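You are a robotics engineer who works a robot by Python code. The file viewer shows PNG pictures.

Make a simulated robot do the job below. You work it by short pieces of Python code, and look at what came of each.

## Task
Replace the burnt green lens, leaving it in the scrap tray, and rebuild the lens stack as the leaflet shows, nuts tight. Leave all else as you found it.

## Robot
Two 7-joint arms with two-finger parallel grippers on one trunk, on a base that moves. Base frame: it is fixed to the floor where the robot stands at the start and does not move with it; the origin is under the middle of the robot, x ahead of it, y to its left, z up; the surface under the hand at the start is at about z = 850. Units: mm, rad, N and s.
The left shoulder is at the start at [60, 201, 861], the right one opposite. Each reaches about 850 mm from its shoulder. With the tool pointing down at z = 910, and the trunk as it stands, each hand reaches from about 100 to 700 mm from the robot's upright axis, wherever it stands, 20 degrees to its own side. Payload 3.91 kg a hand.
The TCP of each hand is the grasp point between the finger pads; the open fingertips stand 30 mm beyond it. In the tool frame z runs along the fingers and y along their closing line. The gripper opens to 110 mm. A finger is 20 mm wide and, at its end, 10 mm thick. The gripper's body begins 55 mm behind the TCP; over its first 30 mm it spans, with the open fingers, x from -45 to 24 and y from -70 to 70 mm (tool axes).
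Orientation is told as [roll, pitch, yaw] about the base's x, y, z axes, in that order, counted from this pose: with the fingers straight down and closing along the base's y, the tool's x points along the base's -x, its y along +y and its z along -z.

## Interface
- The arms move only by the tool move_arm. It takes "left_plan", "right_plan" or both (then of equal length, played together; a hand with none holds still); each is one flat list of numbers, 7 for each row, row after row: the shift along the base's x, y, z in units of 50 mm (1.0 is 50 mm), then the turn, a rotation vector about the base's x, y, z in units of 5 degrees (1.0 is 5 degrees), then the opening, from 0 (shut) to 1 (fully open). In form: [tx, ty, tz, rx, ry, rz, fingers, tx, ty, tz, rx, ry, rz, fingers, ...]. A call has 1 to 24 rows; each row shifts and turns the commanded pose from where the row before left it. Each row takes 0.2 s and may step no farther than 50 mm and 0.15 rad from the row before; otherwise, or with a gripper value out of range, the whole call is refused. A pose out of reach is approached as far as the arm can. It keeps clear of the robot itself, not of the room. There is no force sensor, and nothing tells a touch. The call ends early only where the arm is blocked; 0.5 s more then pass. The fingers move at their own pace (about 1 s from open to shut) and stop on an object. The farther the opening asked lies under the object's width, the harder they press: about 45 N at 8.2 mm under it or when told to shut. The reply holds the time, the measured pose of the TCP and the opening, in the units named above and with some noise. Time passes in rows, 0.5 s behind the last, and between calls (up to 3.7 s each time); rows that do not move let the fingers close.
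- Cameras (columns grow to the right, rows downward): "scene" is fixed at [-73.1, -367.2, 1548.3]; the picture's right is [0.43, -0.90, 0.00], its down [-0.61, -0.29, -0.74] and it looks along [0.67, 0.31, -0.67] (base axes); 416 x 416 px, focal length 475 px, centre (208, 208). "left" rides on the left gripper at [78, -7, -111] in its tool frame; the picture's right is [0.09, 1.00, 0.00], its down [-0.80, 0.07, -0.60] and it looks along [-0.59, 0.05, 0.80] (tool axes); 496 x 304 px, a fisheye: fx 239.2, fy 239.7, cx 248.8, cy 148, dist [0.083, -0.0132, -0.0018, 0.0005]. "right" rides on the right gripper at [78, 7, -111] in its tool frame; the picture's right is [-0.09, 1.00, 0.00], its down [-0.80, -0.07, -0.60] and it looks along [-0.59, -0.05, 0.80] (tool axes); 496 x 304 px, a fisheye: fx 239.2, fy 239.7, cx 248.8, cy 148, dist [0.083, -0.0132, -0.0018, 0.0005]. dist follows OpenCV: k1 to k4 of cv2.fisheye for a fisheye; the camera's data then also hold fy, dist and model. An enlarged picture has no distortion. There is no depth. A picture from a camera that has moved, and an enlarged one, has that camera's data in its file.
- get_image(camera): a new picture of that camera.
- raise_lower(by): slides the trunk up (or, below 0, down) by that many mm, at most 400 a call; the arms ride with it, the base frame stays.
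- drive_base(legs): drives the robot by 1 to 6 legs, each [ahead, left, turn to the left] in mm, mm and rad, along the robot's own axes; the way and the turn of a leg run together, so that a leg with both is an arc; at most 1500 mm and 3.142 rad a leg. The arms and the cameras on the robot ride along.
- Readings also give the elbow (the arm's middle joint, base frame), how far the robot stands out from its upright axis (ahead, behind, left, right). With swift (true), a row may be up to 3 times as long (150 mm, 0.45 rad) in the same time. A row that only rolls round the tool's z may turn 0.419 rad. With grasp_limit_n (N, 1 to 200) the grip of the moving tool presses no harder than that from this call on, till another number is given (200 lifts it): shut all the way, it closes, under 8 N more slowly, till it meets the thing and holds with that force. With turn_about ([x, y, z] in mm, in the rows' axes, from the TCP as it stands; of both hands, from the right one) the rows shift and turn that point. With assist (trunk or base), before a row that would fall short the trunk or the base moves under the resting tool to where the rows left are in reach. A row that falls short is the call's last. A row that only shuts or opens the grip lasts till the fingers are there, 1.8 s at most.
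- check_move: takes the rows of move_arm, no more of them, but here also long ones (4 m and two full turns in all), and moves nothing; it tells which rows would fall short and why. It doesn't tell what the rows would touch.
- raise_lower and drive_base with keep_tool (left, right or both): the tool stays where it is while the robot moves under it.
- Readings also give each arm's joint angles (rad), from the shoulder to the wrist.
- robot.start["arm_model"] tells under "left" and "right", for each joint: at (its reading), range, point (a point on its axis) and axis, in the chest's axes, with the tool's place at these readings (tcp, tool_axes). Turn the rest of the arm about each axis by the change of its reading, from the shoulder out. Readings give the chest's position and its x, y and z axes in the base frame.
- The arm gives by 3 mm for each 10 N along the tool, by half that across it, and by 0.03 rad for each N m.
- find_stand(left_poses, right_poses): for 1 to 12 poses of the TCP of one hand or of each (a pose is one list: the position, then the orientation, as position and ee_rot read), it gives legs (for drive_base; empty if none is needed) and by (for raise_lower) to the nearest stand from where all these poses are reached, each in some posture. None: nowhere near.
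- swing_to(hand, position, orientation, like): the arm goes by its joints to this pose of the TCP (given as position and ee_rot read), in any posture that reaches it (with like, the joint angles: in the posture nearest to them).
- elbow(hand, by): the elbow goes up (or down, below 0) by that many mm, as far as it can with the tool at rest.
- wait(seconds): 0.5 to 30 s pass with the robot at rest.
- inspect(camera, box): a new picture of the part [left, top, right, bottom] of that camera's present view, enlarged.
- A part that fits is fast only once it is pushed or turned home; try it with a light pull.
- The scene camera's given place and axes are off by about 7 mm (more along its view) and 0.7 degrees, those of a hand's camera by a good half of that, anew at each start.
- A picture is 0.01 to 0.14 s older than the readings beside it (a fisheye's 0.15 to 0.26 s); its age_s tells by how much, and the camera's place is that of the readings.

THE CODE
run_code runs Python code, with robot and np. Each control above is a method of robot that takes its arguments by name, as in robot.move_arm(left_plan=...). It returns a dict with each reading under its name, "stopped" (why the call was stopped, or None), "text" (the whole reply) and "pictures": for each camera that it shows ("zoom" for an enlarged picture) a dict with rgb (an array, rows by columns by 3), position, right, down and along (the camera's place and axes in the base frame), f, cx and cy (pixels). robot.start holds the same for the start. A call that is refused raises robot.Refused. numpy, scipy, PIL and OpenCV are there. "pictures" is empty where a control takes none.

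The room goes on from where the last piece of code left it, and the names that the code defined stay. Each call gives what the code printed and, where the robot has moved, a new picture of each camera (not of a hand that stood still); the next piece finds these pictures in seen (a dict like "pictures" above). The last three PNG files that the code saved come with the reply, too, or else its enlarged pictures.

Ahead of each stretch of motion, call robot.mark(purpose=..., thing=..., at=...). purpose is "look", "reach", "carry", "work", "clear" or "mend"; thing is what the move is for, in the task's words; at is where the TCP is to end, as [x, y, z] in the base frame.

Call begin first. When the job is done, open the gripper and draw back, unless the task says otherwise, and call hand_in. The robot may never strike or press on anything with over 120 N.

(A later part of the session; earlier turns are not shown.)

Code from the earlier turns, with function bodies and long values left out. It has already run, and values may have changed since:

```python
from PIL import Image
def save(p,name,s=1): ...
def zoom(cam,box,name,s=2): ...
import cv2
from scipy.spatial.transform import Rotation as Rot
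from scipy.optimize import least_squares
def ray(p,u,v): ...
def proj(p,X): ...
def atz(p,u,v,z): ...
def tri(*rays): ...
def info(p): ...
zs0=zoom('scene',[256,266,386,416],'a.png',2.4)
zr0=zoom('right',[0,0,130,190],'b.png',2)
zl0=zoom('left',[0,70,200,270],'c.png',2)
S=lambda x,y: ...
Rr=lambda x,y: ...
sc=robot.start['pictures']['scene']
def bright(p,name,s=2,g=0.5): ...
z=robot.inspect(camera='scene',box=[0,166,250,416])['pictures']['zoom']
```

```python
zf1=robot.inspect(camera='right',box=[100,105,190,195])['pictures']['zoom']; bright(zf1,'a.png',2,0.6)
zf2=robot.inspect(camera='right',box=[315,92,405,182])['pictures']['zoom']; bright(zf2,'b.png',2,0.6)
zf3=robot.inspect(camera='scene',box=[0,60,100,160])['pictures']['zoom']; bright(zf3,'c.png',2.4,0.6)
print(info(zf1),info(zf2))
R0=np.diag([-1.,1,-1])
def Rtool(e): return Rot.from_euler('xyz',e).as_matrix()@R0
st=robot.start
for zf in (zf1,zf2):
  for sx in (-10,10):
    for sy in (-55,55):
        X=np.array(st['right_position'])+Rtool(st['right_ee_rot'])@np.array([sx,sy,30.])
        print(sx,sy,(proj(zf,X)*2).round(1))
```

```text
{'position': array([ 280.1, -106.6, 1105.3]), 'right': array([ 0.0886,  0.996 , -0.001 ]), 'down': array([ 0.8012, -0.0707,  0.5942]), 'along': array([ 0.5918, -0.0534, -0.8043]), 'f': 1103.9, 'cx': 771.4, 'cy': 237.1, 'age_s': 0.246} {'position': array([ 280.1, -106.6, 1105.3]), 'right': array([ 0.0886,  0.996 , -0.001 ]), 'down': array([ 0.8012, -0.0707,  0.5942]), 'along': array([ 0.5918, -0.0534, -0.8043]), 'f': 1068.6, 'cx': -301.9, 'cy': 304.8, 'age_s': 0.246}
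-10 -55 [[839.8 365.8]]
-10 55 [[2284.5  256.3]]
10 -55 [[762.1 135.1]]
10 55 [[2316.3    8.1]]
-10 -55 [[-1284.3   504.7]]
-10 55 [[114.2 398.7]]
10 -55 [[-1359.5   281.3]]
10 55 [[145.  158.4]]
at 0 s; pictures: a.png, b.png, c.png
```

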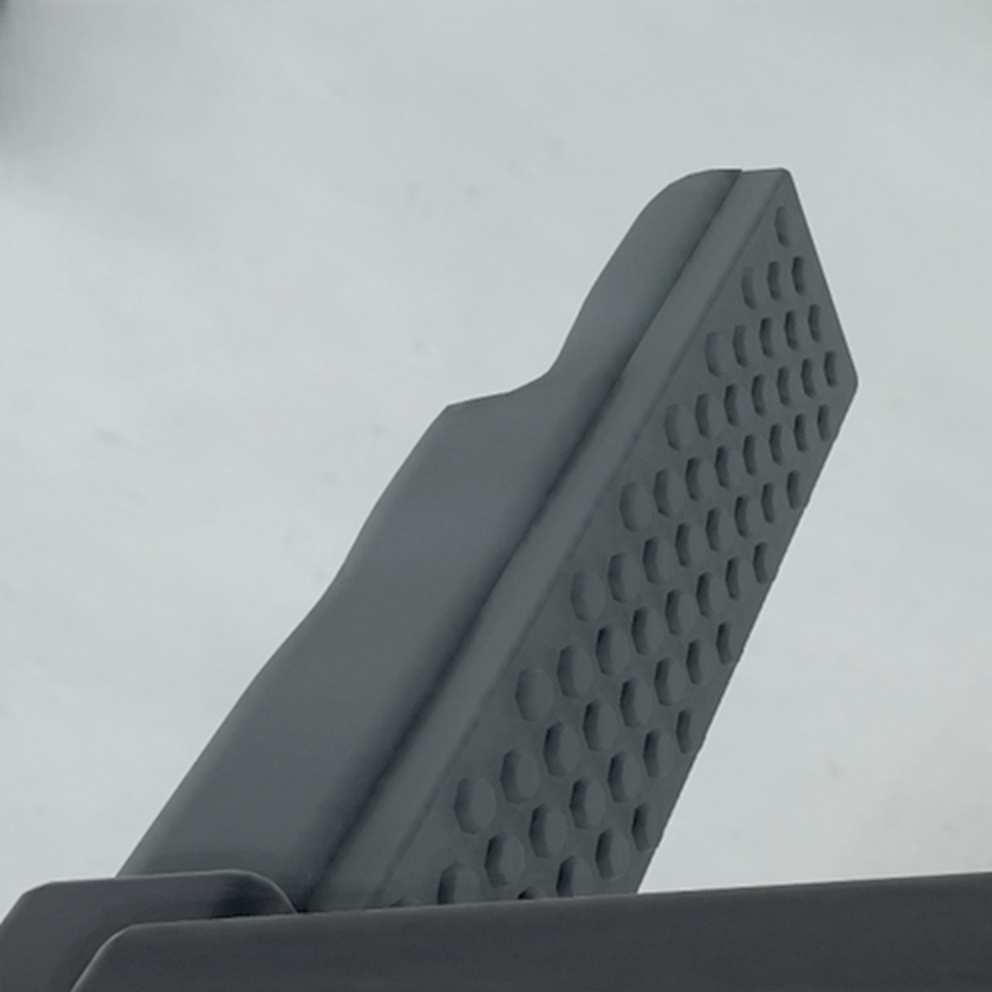

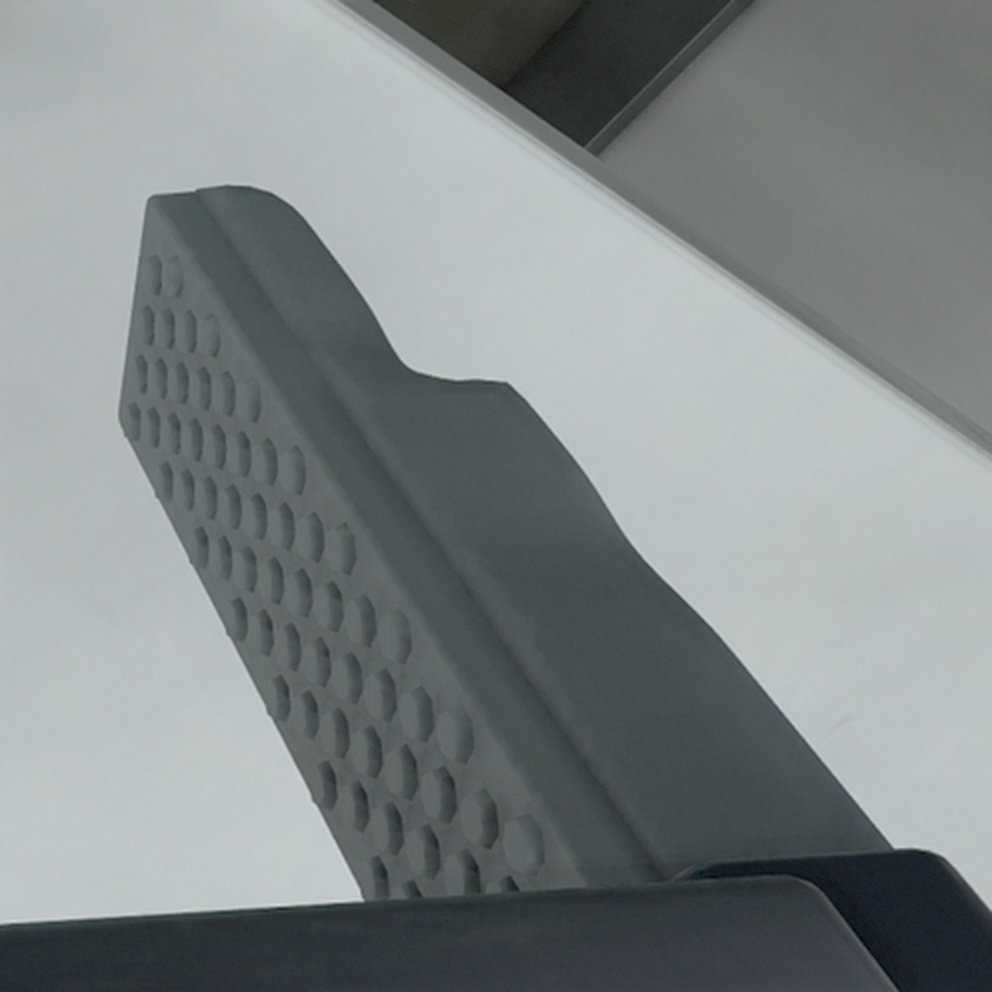

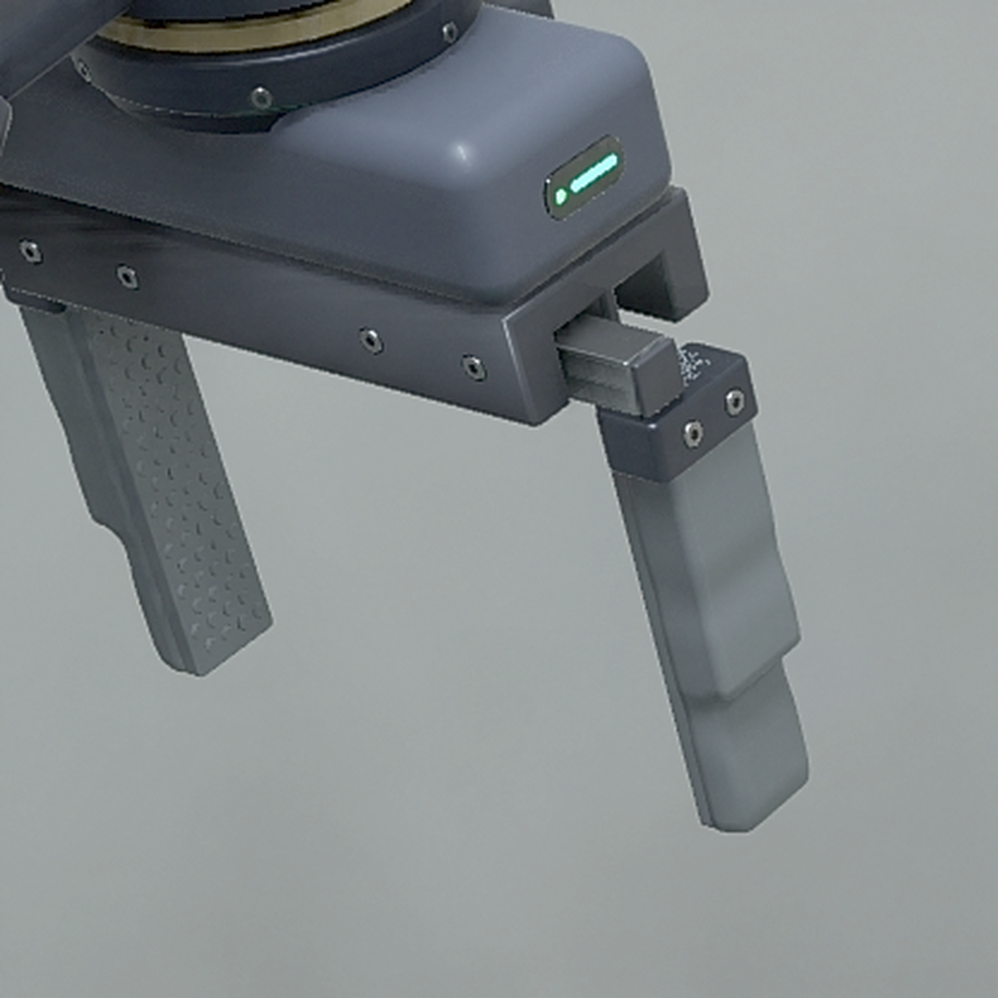

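```python
np.set_printoptions(suppress=True,precision=3,linewidth=160)
LOG=[]
def show(r,keys=('time','left_position','left_ee_rot','left_width','right_position','right_ee_rot','right_width','stopped')):
    print({k:(np.round(r[k],3).tolist() if k!='stopped' else r[k]) for k in keys if k in r})
zL1=robot.inspect(camera='left',box=[100,85,190,175])['pictures']['zoom']
zL2=robot.inspect(camera='left',box=[320,100,410,190])['pictures']['zoom']
robot.mark(purpose='reach',thing='nuts of the lens stack',at=[280,-322,1143])
r1=robot.raise_lower(by=150); show(r1)
pr1=robot.get_image(camera='right')['pictures']['right']
zr1=robot.inspect(camera='right',box=[30,0,180,150])['pictures']['zoom']; save(zr1,'a.png',2)
r2=robot.drive_base(legs=[[60,0,-0.63]]); print(r2['text'])
```

```text
{'time': 2.3, 'left_position': [439.6, 198.0, 1242.5], 'left_ee_rot': [0.0, 0.003, 0.0], 'left_width': 110.1, 'right_position': [360.1, -114.5, 1142.2], 'right_ee_rot': [0.0, 0.003, 0.001], 'right_width': 109.9, 'stopped': None}
time: 4.5
left_position: [525.9, -125.5, 1242.5]
left_ee_rot: [-0.002, 0.004, -0.649]
left_width: 110.1
left_joint angles: [-0.347, 0.332, 0.061, 0.942, -0.374, 1.984, 0.276]
left_elbow: [352.4, 103.3, 1322.6]
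right_position: [272.7, -325.2, 1143.4]
right_ee_rot: [0.0, 0.001, -0.648]
right_width: 109.9
right_joint angles: [-0.623, 0.147, -0.04, 1.576, -0.284, 1.616, 0.597]
right_elbow: [-38.7, -308.0, 1335.9]
trunk travel left (down, up): [-455.0, 135.0]
robot x, y, heading: [55.7, -17.6, -0.649]
stands out: [487.0, 287.0, 349.0, 364.0]
chest position: [57.4, -18.5, 1010.4]
chest axes: [[0.7977, -0.603, -0.0011], [0.603, 0.7977, -0.0002], [0.001, -0.0005, 1.0]]
at 5 s; pictures: scene, right, left, a.png
```

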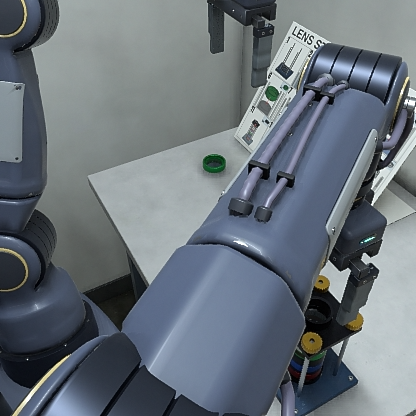

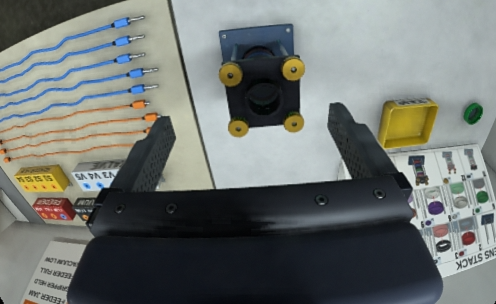

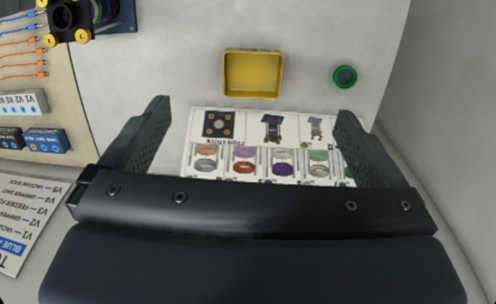

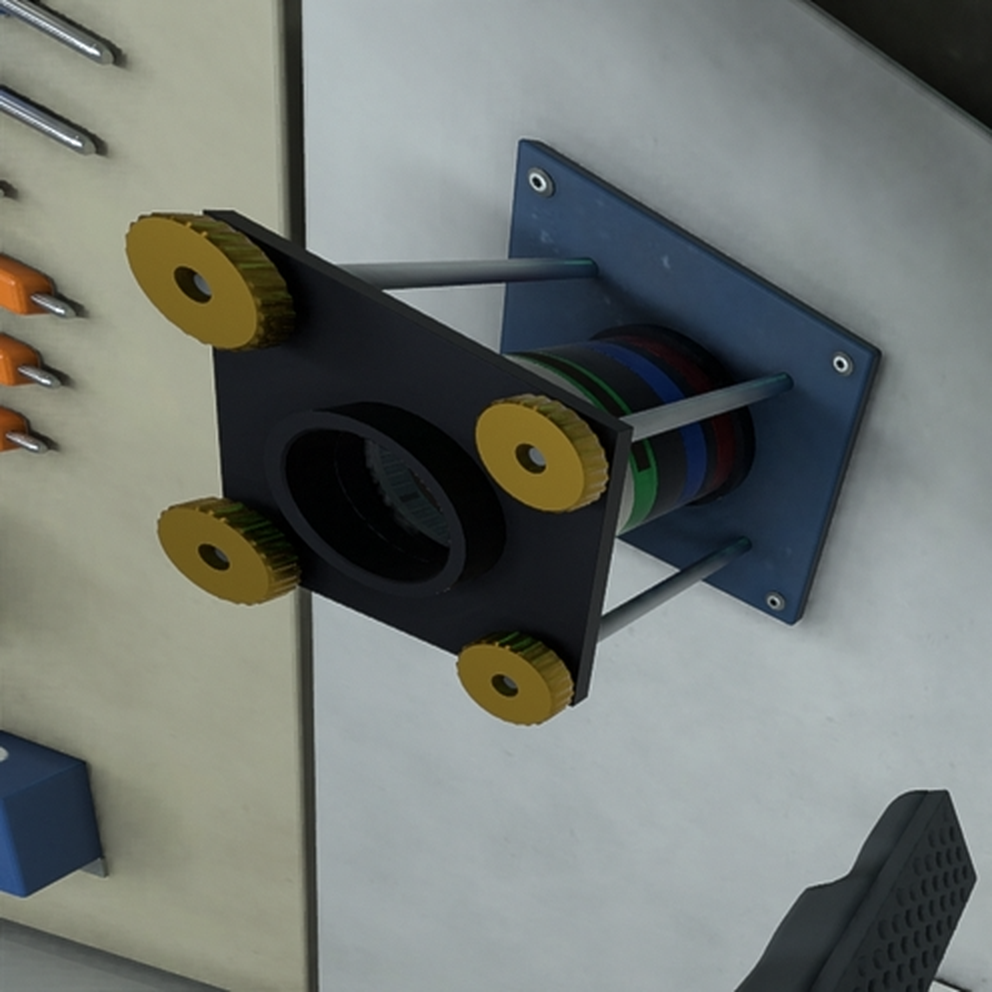

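```python
zr2=zoom('right',[200,15,330,145],'a.png',2)
zl2=zoom('left',[35,0,145,70],'b.png',2)
zl2b=zoom('left',[305,36,385,116],'c.png',2)
for z in (zr1,zr2,zl2,zl2b): print(info(z))
for i in range(3):
    r=robot.get_image(camera='right'); print(r.keys(), r['pictures']['right']['position'], r.get('right_position'), r.get('time'))
```

```text
{'position': array([ 281.8, -106.9, 1255.2]), 'right': array([0.089, 0.996, 0.   ]), 'down': array([ 0.802, -0.072,  0.593]), 'along': array([ 0.59 , -0.052, -0.805]), 'f': 456.9, 'cx': 630.0, 'cy': 458.0, 'age_s': 0.25}
{'position': array([ 213.3, -272.8, 1255.2]), 'right': array([ 0.67 ,  0.742, -0.001]), 'down': array([ 0.598, -0.539,  0.593]), 'along': array([ 0.439, -0.398, -0.805]), 'f': 812.9, 'cx': 183.8, 'cy': 506.2, 'age_s': 0.248}
{'position': array([ 458.9,  -85.2, 1354.4]), 'right': array([0.532, 0.847, 0.001]), 'down': array([ 0.682, -0.429,  0.593]), 'along': array([ 0.503, -0.314, -0.805]), 'f': 579.6, 'cx': 767.8, 'cy': 614.9, 'age_s': 0.248}
{'position': array([ 458.9,  -85.2, 1354.4]), 'right': array([0.532, 0.847, 0.001]), 'down': array([ 0.682, -0.429,  0.593]), 'along': array([ 0.503, -0.314, -0.805]), 'f': 1169.0, 'cx': -280.1, 'cy': 645.3, 'age_s': 0.248}
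dict_keys(['stopped', 'text', 'taken', 'pictures']) [ 213.3 -272.8 1255.2] None None
dict_keys(['stopped', 'text', 'taken', 'pictures']) [ 213.3 -272.8 1255.2] None None
dict_keys(['stopped', 'text', 'taken', 'pictures']) [ 213.3 -272.8 1255.2] None None
at 5 s; pictures: a.png, b.png, c.png
```

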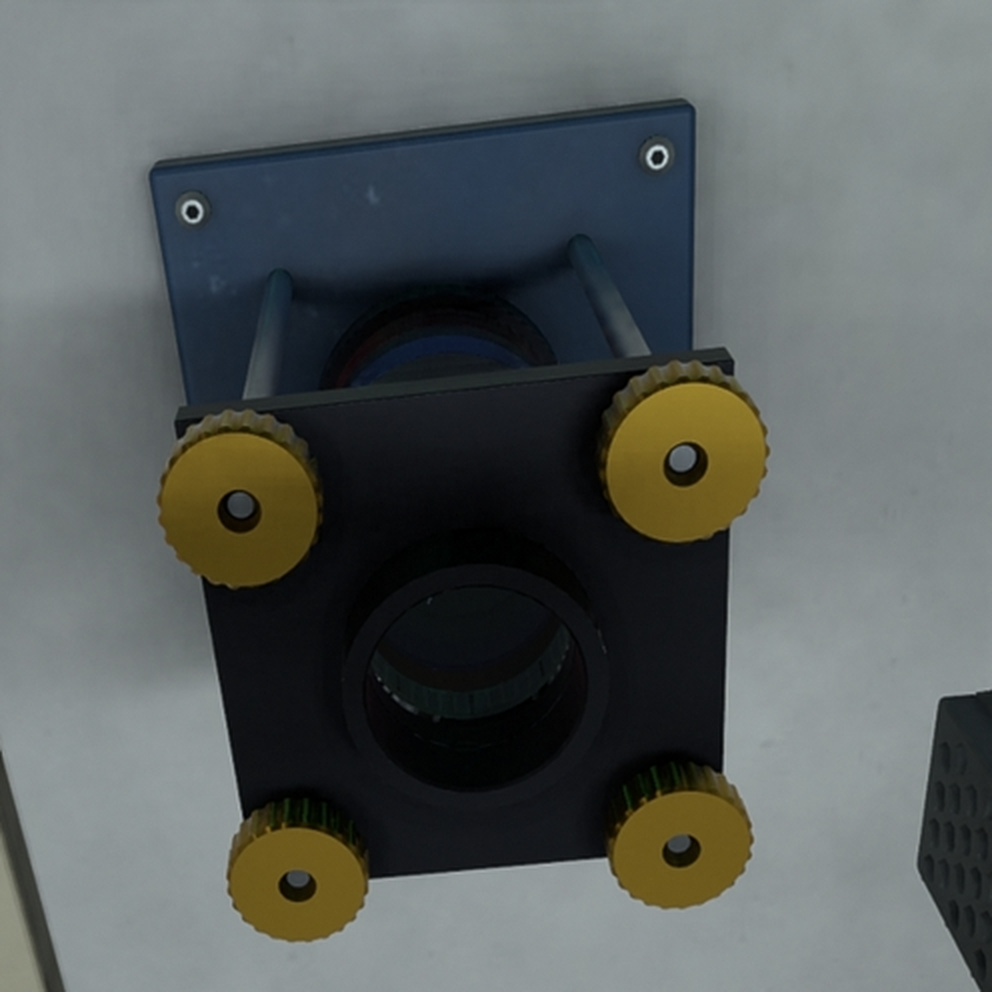

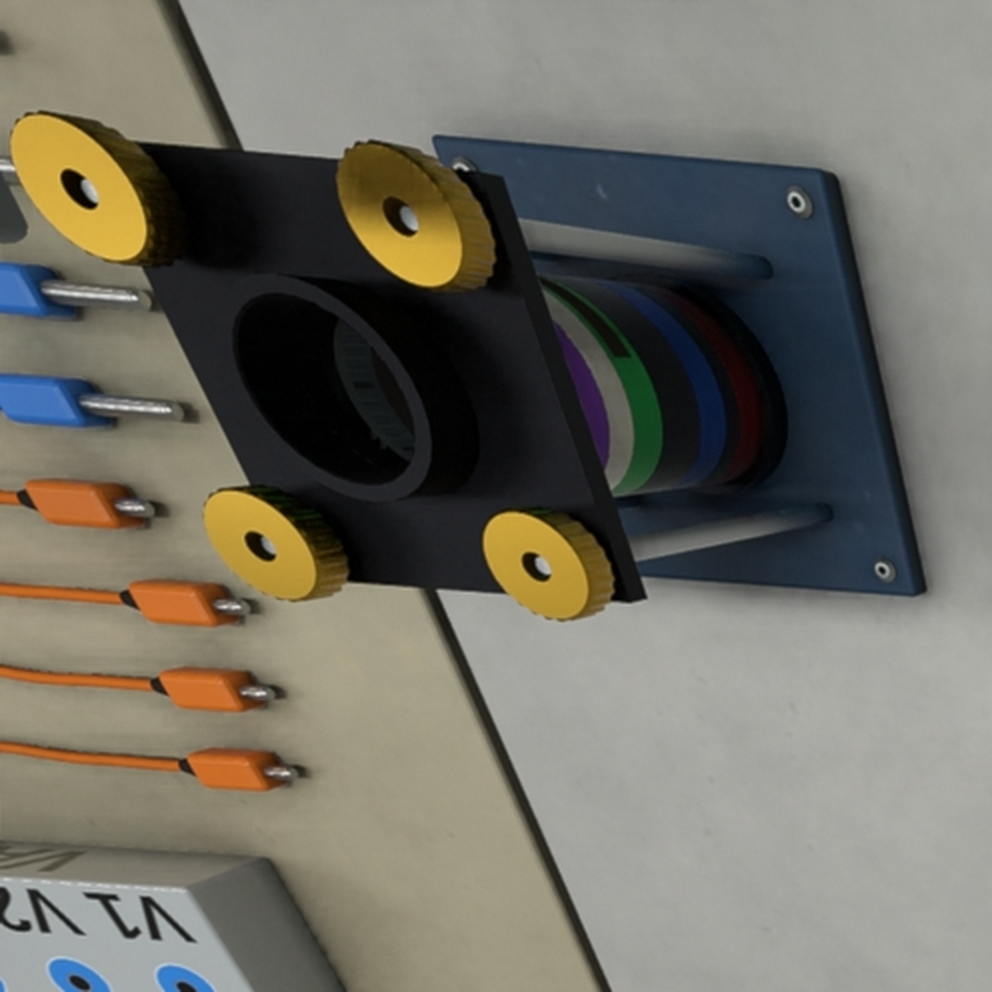

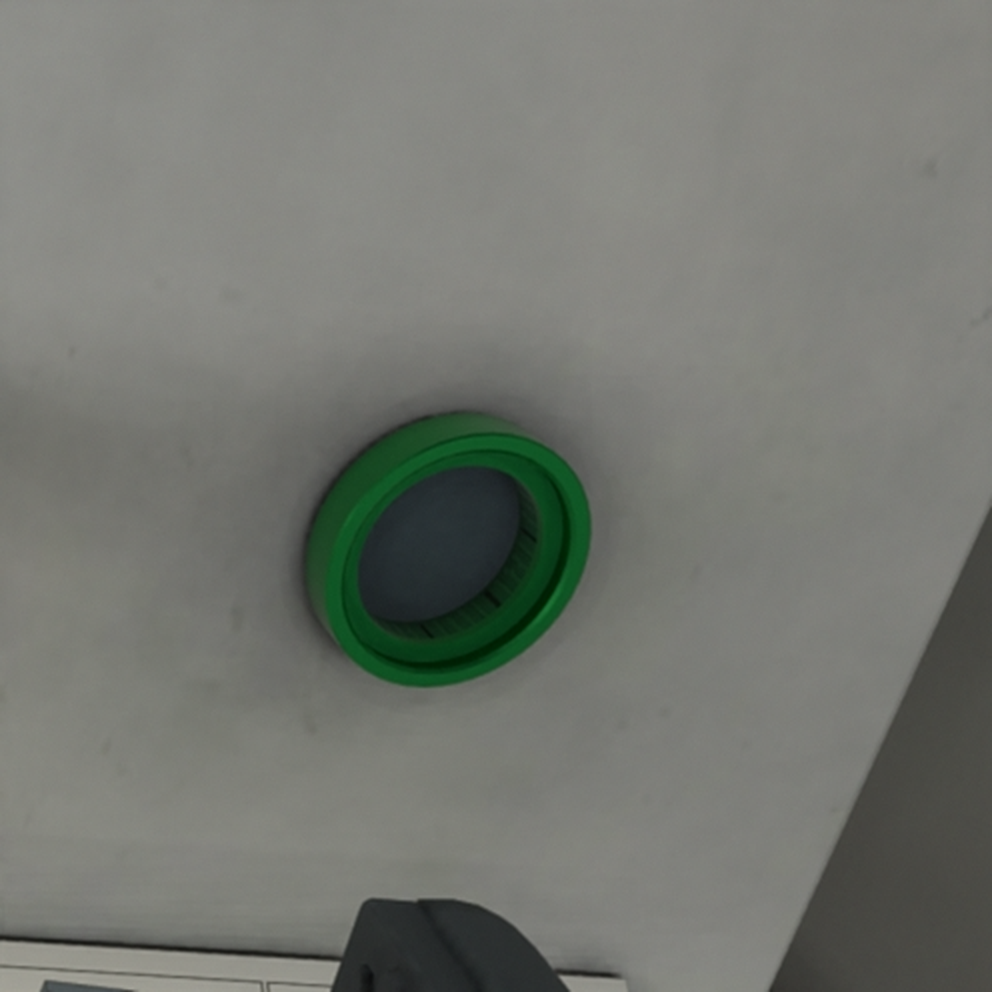

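```python
bright(zL1,'a.png',2,0.6); bright(zL2,'b.png',2,0.6)
zs2=zoom('scene',[286,266,386,416],'c.png',2.4)
```

```text
at 5 s; pictures: a.png, b.png, c.png
```

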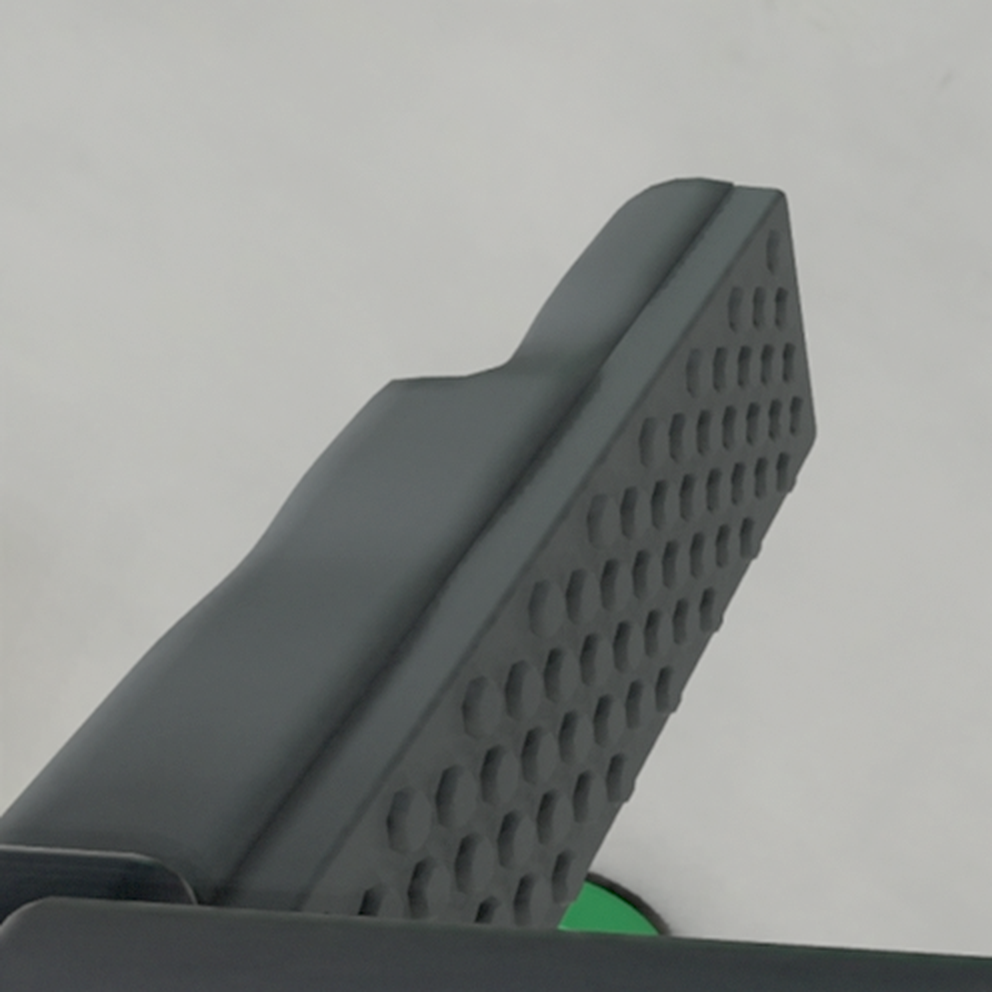

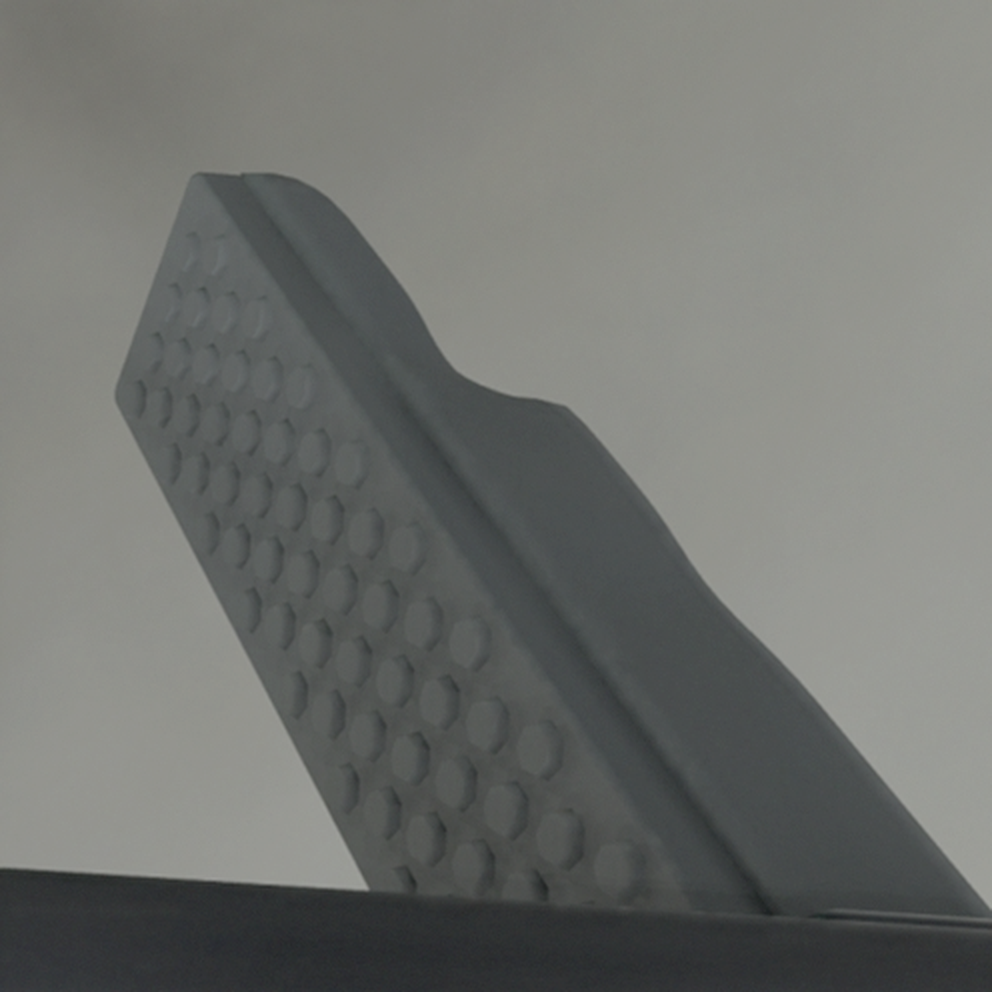

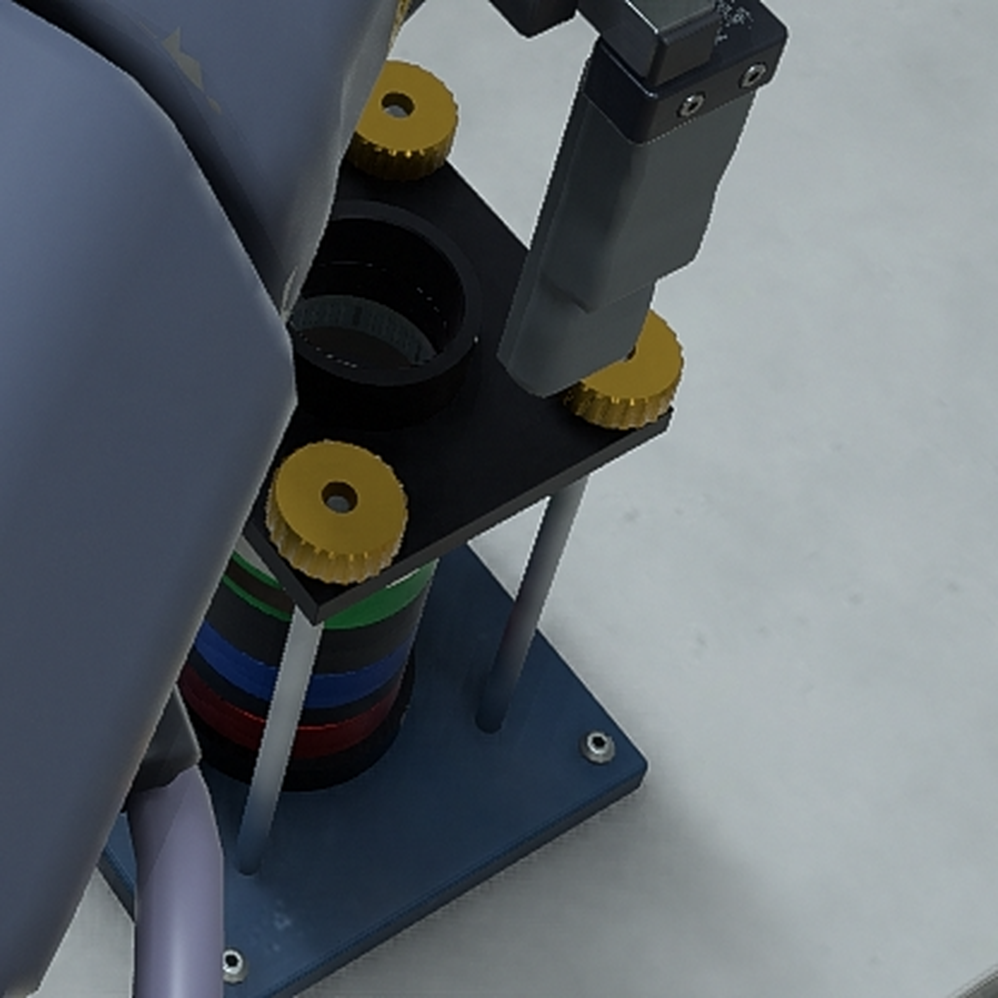

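```python
def camT(p):
    R=np.stack([p['right'],p['down'],p['along']],1).astype(float)
    U,_,Vt=np.linalg.svd(R); T=np.eye(4); T[:3,:3]=U@Vt; T[:3,3]=p['position']; return T
def toolT(pos,e):
    T=np.eye(4); T[:3,:3]=Rtool(e); T[:3,3]=pos; return T
def dT(x):
    T=np.eye(4); T[:3,:3]=Rot.from_rotvec(x[3:6]).as_matrix(); T[:3,3]=x[:3]; return T
inv=np.linalg.inv
PAIRS={'left':[],'right':[]}
for h in PAIRS: PAIRS[h].append(inv(toolT(st[h+'_position'],st[h+'_ee_rot']))@camT(st['pictures'][h]))
PAIRS['right'].append(inv(toolT(r1['right_position'],r1['right_ee_rot']))@camT(zr1))
PAIRS['right'].append(inv(toolT(r2['right_position'],r2['right_ee_rot']))@camT(zr2))
PAIRS['left'].append(inv(toolT(r2['left_position'],r2['left_ee_rot']))@camT(zl2))
for h in PAIRS:
    for T in PAIRS[h]: print(h,T[:3,3],T[:3,2],T[:3,0])
def hole_center(p,x,y,s,rad=18):
    a=np.asarray(p['rgb']).astype(float); u,v=x/s,y/s
    H,W=a.shape[:2]
    yy,xx=np.mgrid[:H,:W]; d=np.hypot(xx+.5-u,yy+.5-v)
    yel=(a[...,0]+a[...,1])/2-a[...,2]
    ring=(d>rad)&(d<rad+3); ref=np.median(yel[ring])
    m=((yel<0.6*ref)&(d<rad)).astype('uint8')
    n,lab,stt,cen=cv2.connectedComponentsWithStats(m)
    k=1+np.argmax(stt[1:,4]); mm=(lab==k).astype('uint8')
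    c=cv2.convexHull(cv2.findNonZero(mm)); mm=np.zeros_like(mm); cv2.fillConvexPoly(mm,c,1)
    return (xx[mm>0].mean()+.5, yy[mm>0].mean()+.5)
man={'zs0':(zs0,2.4,dict(nA=(497,104),nB=(229,236),nC=(439,497),nD=(716,346),sC=(331,962),sD=(698,745))),
'zr0':(zr0,2,dict(nB=(58,633),nA=(196,932),sC=(383,158),sB=(831,397),sA=(788,672))),
'zr1':(zr1,2,dict(nC=(193,284),nB=(531,457),nD=(213,556),nA=(504,683),sC=(538,181),sB=(841,363),sA=(774,601))),
'zr2':(zr2,2,dict(nC=(239,511),nB=(686,464),nD=(297,885),nA=(681,850),sC=(192,211),sB=(657,156))),
'zl2':(zl2,2,dict(nC=(80,188),nB=(400,216),nD=(260,545),nA=(536,566),sB=(796,201),sA=(882,569)))}
for k,(p,s,d) in man.items():
    for n,(x,y) in d.items():
        if n[0]=='n' and k!='zr0': print(k,n,(x,y),(np.array(hole_center(p,x,y,s,14))*s).round(1))
```

```text
left [  78.835   -9.2   -111.564] [-0.595  0.052  0.802] [0.088 0.996 0.   ]
left [  78.182   -8.611 -111.571] [-0.594  0.055  0.803] [ 0.088  0.996 -0.003]
right [  79.728    7.679 -111.761] [-0.594 -0.054  0.803] [-0.09   0.996  0.001]
right [  78.631    7.678 -112.765] [-0.593 -0.053  0.804] [-0.09   0.996 -0.001]
right [  79.099    5.925 -111.721] [-0.591 -0.052  0.805] [-0.087  0.996  0.001]
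zs0 nA (497, 104) [498.  105.6]
zs0 nB (229, 236) [230.1 237.3]
zs0 nC (439, 497) [439.6 498. ]
zs0 nD (716, 346) [717.4 347.5]
zr1 nC (193, 284) [193.6 285. ]
zr1 nB (531, 457) [531.1 458.3]
zr1 nD (213, 556) [214.5 557. ]
zr1 nA (504, 683) [505.4 685.7]
zr2 nC (239, 511) [239.2 511.4]
zr2 nB (686, 464) [685.5 464.5]
zr2 nD (297, 885) [297.6 885.8]
zr2 nA (681, 850) [681.4 850.6]
zl2 nC (80, 188) [ 80.2 189.5]
zl2 nB (400, 216) [400.4 214.2]
zl2 nD (260, 545) [261.2 546.4]
zl2 nA (536, 566) [537.1 566.5]
at 5 s; pictures: none, as the robot has not moved
```

```python
def nomT(h):
    s=1 if h=='right' else -1
    al=np.array([-0.593,-0.053*s,0.8035]); al/=np.linalg.norm(al)
    ri=np.array([-0.089*s,0.996,0]); ri-=al*(ri@al); ri/=np.linalg.norm(ri)
    T=np.eye(4); T[:3,:3]=np.stack([ri,np.cross(al,ri),al],1); T[:3,3]=[78.4,7*s,-111.4]; return T
NOM={h:nomT(h) for h in ('left','right')}
def pix(p,Tc,X):
    q=dict(p); q['position']=Tc[:3,3]; q['right']=Tc[:3,0]; q['down']=Tc[:3,1]; q['along']=Tc[:3,2]; return proj(q,X)
SG={'A':(1,1),'B':(-1,1),'C':(-1,-1),'D':(1,-1)}
VIEWS=[]  # (cam, pic, {name:(u,v)})
for k,(p,s,d) in man.items():
    o={}
    for n,(x,y) in d.items():
        o[n]=hole_center(p,x,y,s,14) if (n[0]=='n' and k!='zr0') else ((x+.5)/s,(y+.5)/s)
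    VIEWS.append(({'s':'scene','r':'right','l':'left'}[k[1]],p,o))
FING=[('right',zf1,(1,-1),(787,167)),('right',zf1,(-1,-1),(860,387)),('right',zf2,(1,1),(149,197)),('right',zf2,(-1,1),(118,418)),
      ('left',zL1,(1,-1),(784,189)),('left',zL1,(-1,-1),(818,434)),('left',zL2,(1,1),(194,172)),('left',zL2,(-1,1),(114,399))]
def feat(g,n):
    cx,cy,psi,a,zn,b,zs=g[:7]
    sx,sy=SG[n[1]]; h,z={'n':(a,zn),'s':(b,zs),'r':(a,g[7])}[n[0]]
    c,s=np.cos(psi),np.sin(psi)
    return np.array([cx+h*(sx*c-sy*s),cy+h*(sx*s+sy*c),z])
def unpack(x):
    return x[:8],{'left':x[8:14],'right':x[14:20],'scene':x[20:26]},x[26:28],x[28:].reshape(-1,6)
def resid(x,verbose=False):
    g,cal,fg,vn=unpack(x); R=[]
    for (cam,p,o),dv in zip(VIEWS,vn):
        if cam=='scene': Tc=camT(p)@dT(cal[cam])
        else: Tc=camT(p)@inv(NOM[cam])@dT(dv)@NOM[cam]@dT(cal[cam])
        e=np.concatenate([pix(p,Tc,feat(g,n))[0]-uv for n,uv in o.items()])
        if verbose: print(cam,e.round(1),dv.round(3))
        R.append(e/0.6); R.append(dv/np.array([.7,.7,.7,.0012,.0012,.0012]))
    for cam,p,(sx,sy),uv in FING:
        e=pix(p,NOM[cam]@dT(cal[cam]),[sx*fg[0],sy*55,fg[1]])[0]-(np.array(uv)+.5)/2
        if verbose: print('f',cam,e.round(1))
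        R.append(e/1.5)
    for c in ('left','right'): R.append(cal[c]/np.array([2.5,2.5,2.5,.005,.005,.005]))
    R.append(cal['scene']/np.array([5,5,9,.009,.009,.009]))
    R.append([(fg[0]-10)/1,(fg[1]-30)/.5,(g[7]-1016)/20])
    return np.concatenate(R)
def solve(verbose=True):
    global G,CAL,FG,VN,XS
    x0=np.concatenate([[315,-338,-0.627,35,1018,52,862,1016],np.zeros(18),[10,30],np.zeros(6*len(VIEWS))])
    s=least_squares(resid,x0,x_scale='jac'); XS=s
    G,CAL,FG,VN=unpack(s.x); resid(s.x,verbose)
    sd=np.sqrt(np.diag(inv(s.jac.T@s.jac)))
    print('G',G,'sd',sd[:8]); print(CAL,FG,'cost',s.cost); print(sd[8:20])
solve()
```

```text
scene [-0.1  0.2  0.1 -0.  -0.1 -0.   0.2  0.1 -0.1  0.1 -0.  -0.3] [ 0.  0.  0.  0. -0.  0.]
right [-0.1 -0.2  0.3  0.2  0.1 -0.1 -0.1 -0.1 -0.1  0.1] [ 0.364  0.195  0.093 -0.     0.    -0.   ]
right [-0.2 -0.4  0.1 -0.3  0.1  0.1  0.1 -0.2 -0.2  0.4 -0.1  0.   0.   0.2] [ 1.503 -0.194 -0.032  0.     0.     0.001]
right [ 0.2  0.2 -0.2  0.   0.1 -0.1 -0.  -0.   0.3 -0.   0.   0.1] [-1.3    1.031  0.029 -0.001 -0.001  0.   ]
left [-0.3 -0.3  0.1  0.9 -0.1 -0.2 -0.1 -0.1  0.3 -0.2  0.4 -0. ] [-0.294  0.196 -0.249 -0.     0.     0.   ]
f right [0.1 1.8]
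f right [-0.4 -0.4]
f right [-0.6 -1.5]
f right [0.2 0.3]
f left [ 0.8 -0.5]
f left [-0.5  1.3]
f left [-0.3  0.1]
f left [-0.4 -1.1]
G [ 310.136 -335.814   -0.63    33.992 1009.811   51.     862.466 1016.   ] sd [ 0.488  0.667  0.002  0.1    0.941  0.163  1.345 20.   ]
{'left': array([-3.476,  0.555,  6.752, -0.001, -0.004,  0.   ]), 'right': array([-0.753, -2.934, -3.404, -0.004,  0.001,  0.002]), 'scene': array([-2.263, 10.716,  0.557, -0.014, -0.009,  0.009])} [ 9.564 29.756] cost 23.892926828975057
[0.407 0.416 0.478 0.002 0.002 0.001 0.317 0.355 0.495 0.001 0.002 0.001]
at 5 s; pictures: none, as the robot has not moved
```

```python
def setT(p,Tc):
    q=dict(p); q['position']=Tc[:3,3]; q['right']=Tc[:3,0]; q['down']=Tc[:3,1]; q['along']=Tc[:3,2]; return q
def corr(p,cam,dv=None):
    if cam=='scene': return setT(p,camT(p)@dT(CAL[cam]))
    dv=np.zeros(6) if dv is None else dv
    return setT(p,camT(p)@inv(NOM[cam])@dT(dv)@NOM[cam]@dT(CAL[cam]))
CV=[corr(p,cam,dv) for (cam,p,o),dv in zip(VIEWS,VN)]
def circ(c,r,z,n=90):
    t=np.linspace(0,2*np.pi,n); return np.stack([c[0]+r*np.cos(t),c[1]+r*np.sin(t),np.full(n,z)],1)
def overlay(q,curves,name,s=2,g=0.6,pts=()):
    a=((np.asarray(q['rgb'])/255.)**g*255).astype('uint8'); a=cv2.resize(a,None,fx=s,fy=s,interpolation=cv2.INTER_CUBIC)
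    cols=[(255,0,0),(0,255,255),(255,255,0),(255,0,255),(0,255,0),(255,128,0)]
    for i,C in enumerate(curves):
        P=proj(q,C)*s-.5
        for u,v in P:
            if abs(u)<5000 and abs(v)<5000: cv2.circle(a,(int(round(u)),int(round(v))),1,cols[i%6],-1)
    for X in pts:
        u,v=proj(q,X)[0]*s-.5; cv2.drawMarker(a,(int(round(u)),int(round(v))),(255,0,0),cv2.MARKER_CROSS,12,1)
    Image.fromarray(a).save(name)
def raydist(q,u,v,c):  # horizontal distance of a ray from a vertical axis, z there
    o,d=ray(q,u,v); t=((np.array(c[:2])-o[:2])@d[:2])/(d[:2]@d[:2]); P=o+t*d; return np.linalg.norm(P[:2]-c[:2]),P[2]
q=CV[1]; C0=G[:2].copy()
for x,y in [(150,428),(330,399),(440,379),(410,680),(520,632),(630,578)]: print('silh',raydist(q,x/2,y/2,C0))
def unwrap(q,c,r,z0,z1,name,span=80,k=6):
    a0=np.arctan2(q['position'][1]-c[1],q['position'][0]-c[0])
    th=a0+np.radians(np.linspace(-span,span,500)); zz=np.arange(z1,z0,-1/k)
    T,Z=np.meshgrid(th,zz); P=proj(q,np.stack([c[0]+r*np.cos(T).ravel(),c[1]+r*np.sin(T).ravel(),Z.ravel()],1))-.5
    a=cv2.remap(np.asarray(q['rgb']).astype('uint8'),P[:,0].reshape(T.shape).astype('f4'),P[:,1].reshape(T.shape).astype('f4'),cv2.INTER_LINEAR)
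    a=((a/255.)**.6*255).astype('uint8')
    for z in range(int(np.ceil(z0/5)*5),int(z1),5):
        y=int((z1-z)*k); cv2.line(a,(0,y),(25 if z%10==0 else 12,y),(255,255,0),1); cv2.line(a,(245,y),(255,y),(255,255,0),1)
        if z%10==0: cv2.putText(a,str(z),(28,y+4),0,.45,(255,255,0),1)
    Image.fromarray(a).save(name); return a
ua=unwrap(q,C0,25,850,1000,'a.png')
N={k:feat(G,'n'+k) for k in 'ABCD'}
overlay(CV[1],[circ(N['B'],12.5,1009.8),circ(N['B'],12.5,1000.8),circ(N['A'],12.5,1009.8),circ(N['A'],12.5,1000.8),circ(C0,21,1009)],'b.png')
overlay(CV[2],[circ(N['C'],12.5,1009.8),circ(N['C'],12.5,1000.8),circ(C0,21,1009),circ(C0,21,995)],'c.png',g=.45)
print(N)
```

```text
silh (np.float64(26.249289357701947), np.float64(950.671883301835))
silh (np.float64(26.31052040716911), np.float64(920.0389569108826))
silh (np.float64(26.80351054017557), np.float64(895.157941002582))
silh (np.float64(26.760541639585426), np.float64(953.3675136752607))
silh (np.float64(27.33889770846049), np.float64(926.627209453118))
silh (np.float64(26.77994282058705), np.float64(890.4197538567738))
{'A': array([ 357.627, -328.361, 1009.811]), 'B': array([ 302.684, -288.323, 1009.811]), 'C': array([ 262.646, -343.266, 1009.811]), 'D': array([ 317.589, -383.304, 1009.811])}
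at 5 s; pictures: a.png, b.png, c.png
```

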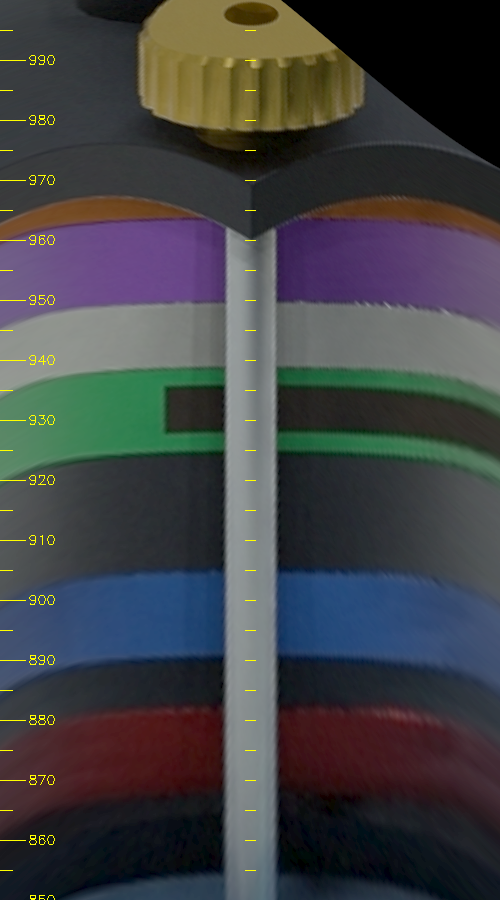

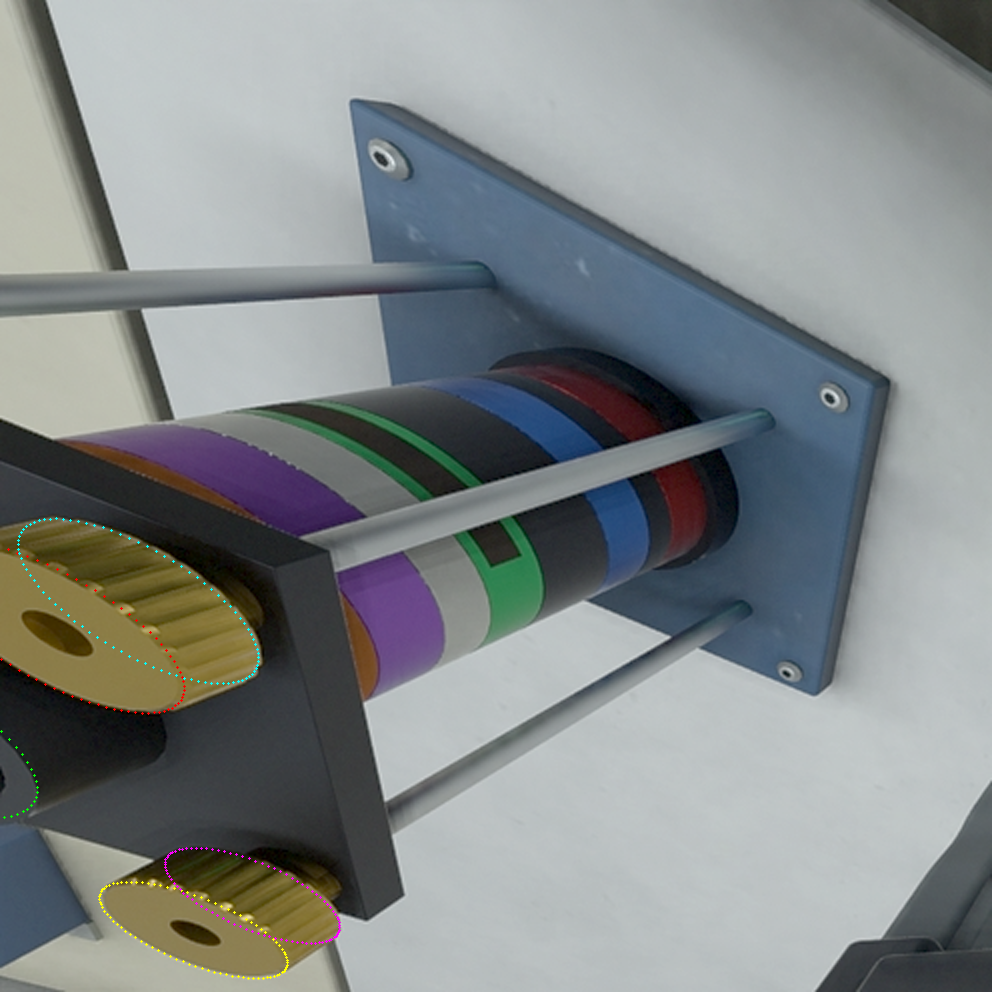

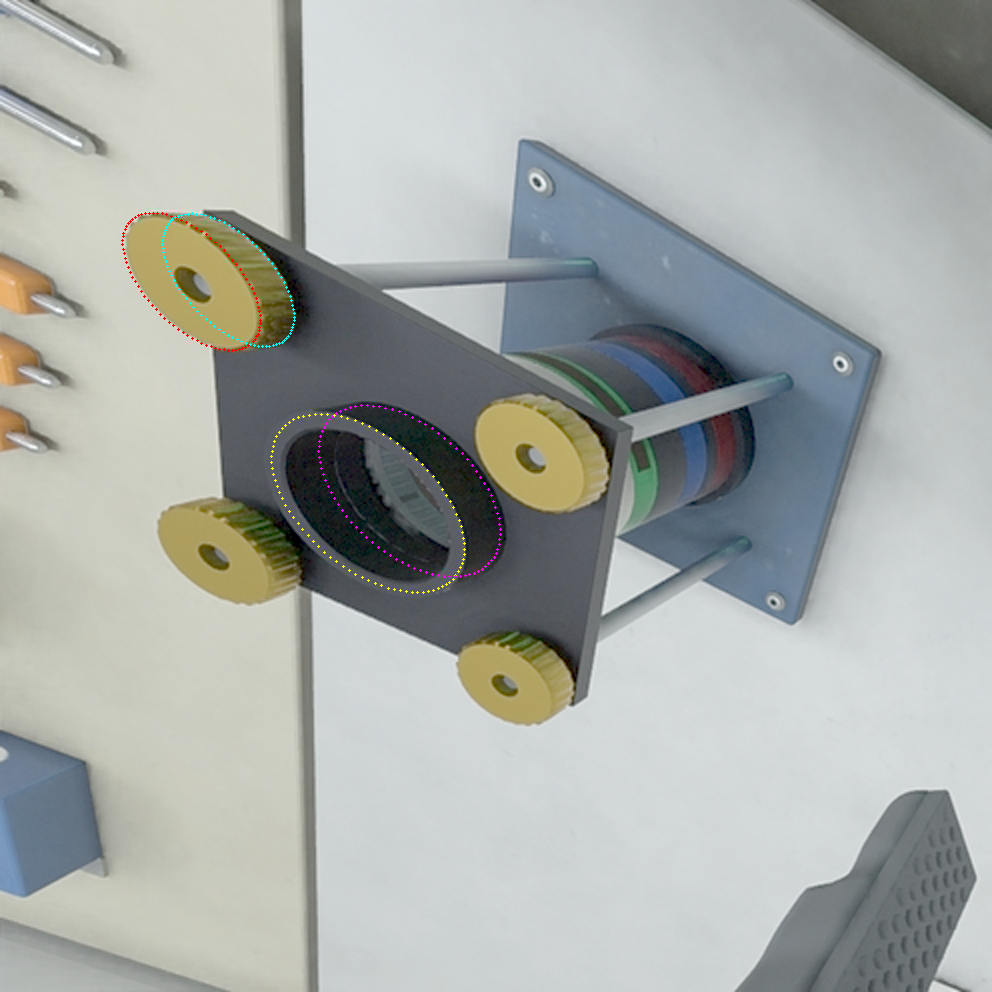

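```python
ua=unwrap(CV[1],C0,26.8,850,1000,'a.png')
def RY(i,x,y): 
    s=2.4 if i==0 else 2
    return ray(CV[i],(x+.5)/s,(y+.5)/s)
ux=np.array([np.cos(G[2]),np.sin(G[2]),0]); vx=np.array([-np.sin(G[2]),np.cos(G[2]),0])
def loc(X): d=np.array(X)-np.array([*C0,0]); return np.array([d@ux,d@vx,d[2]])
def W(u,v,z): return np.array([*C0,0])+u*ux+v*vx+np.array([0,0,z])
for nm,rs in {'plate B top':[RY(1,272,567),RY(2,616,428),RY(3,735,363)],'plate B bot':[RY(1,329,548),RY(2,632,427),RY(3,727,347)],
  'plate A top':[RY(1,366,920),RY(2,577,705),RY(4,627,602)],'plate A bot':[RY(1,403,893),RY(2,588,697),RY(4,647,599)],
  'rodtop B':[RY(3,683,458),RY(2,538,457),RY(4,411,219)],'rodtop C':[RY(3,241,504),RY(2,204,284),RY(4,93,192)],
  'base B top':[RY(1,872,386),RY(2,872,352),RY(3,694,108)],'base B bot':[RY(1,890,381),RY(2,882,352),RY(4,835,175)]}.items():
    X,e=tri(*rs); print(nm,loc(X).round(1),np.round(e,2))
pl=corr(seen['left'],'left',VN[4]); pr=corr(seen['right'],'right',VN[3])
zs3=zoom('scene',[185,135,245,195],'b.png',2.4)
zl2c=zoom('left',[205,30,305,130],'c.png',2)
for uv in [(170,0),(190,90),(213,185)]: print('right edge',loc(atz(pr,*uv,850)))
```

```text
plate B top [-44.   43.9 994.1] [0.14 0.55 0.51]
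plate B bot [-43.9  44.  986.4] [0.43 0.47 0.25]
plate A top [ 43.5  43.9 993.8] [0.16 1.   0.86]
plate A bot [ 44.3  43.4 985.6] [0.34 0.44 0.15]
rodtop B [ -33.7   34.2 1007.2] [0.27 0.16 0.12]
rodtop C [ -33.9  -33.9 1007. ] [0.28 0.11 0.2 ]
base B top [-59.2  59.3 859.7] [0.38 0.52 0.16]
base B bot [-59.   59.6 850.2] [0.11 0.29 0.37]
right edge [-122.601 -130.496  850.   ]
right edge [  37.972 -130.456  850.   ]
right edge [ 282.745 -134.895  850.   ]
at 5 s; pictures: a.png, b.png, c.png
```

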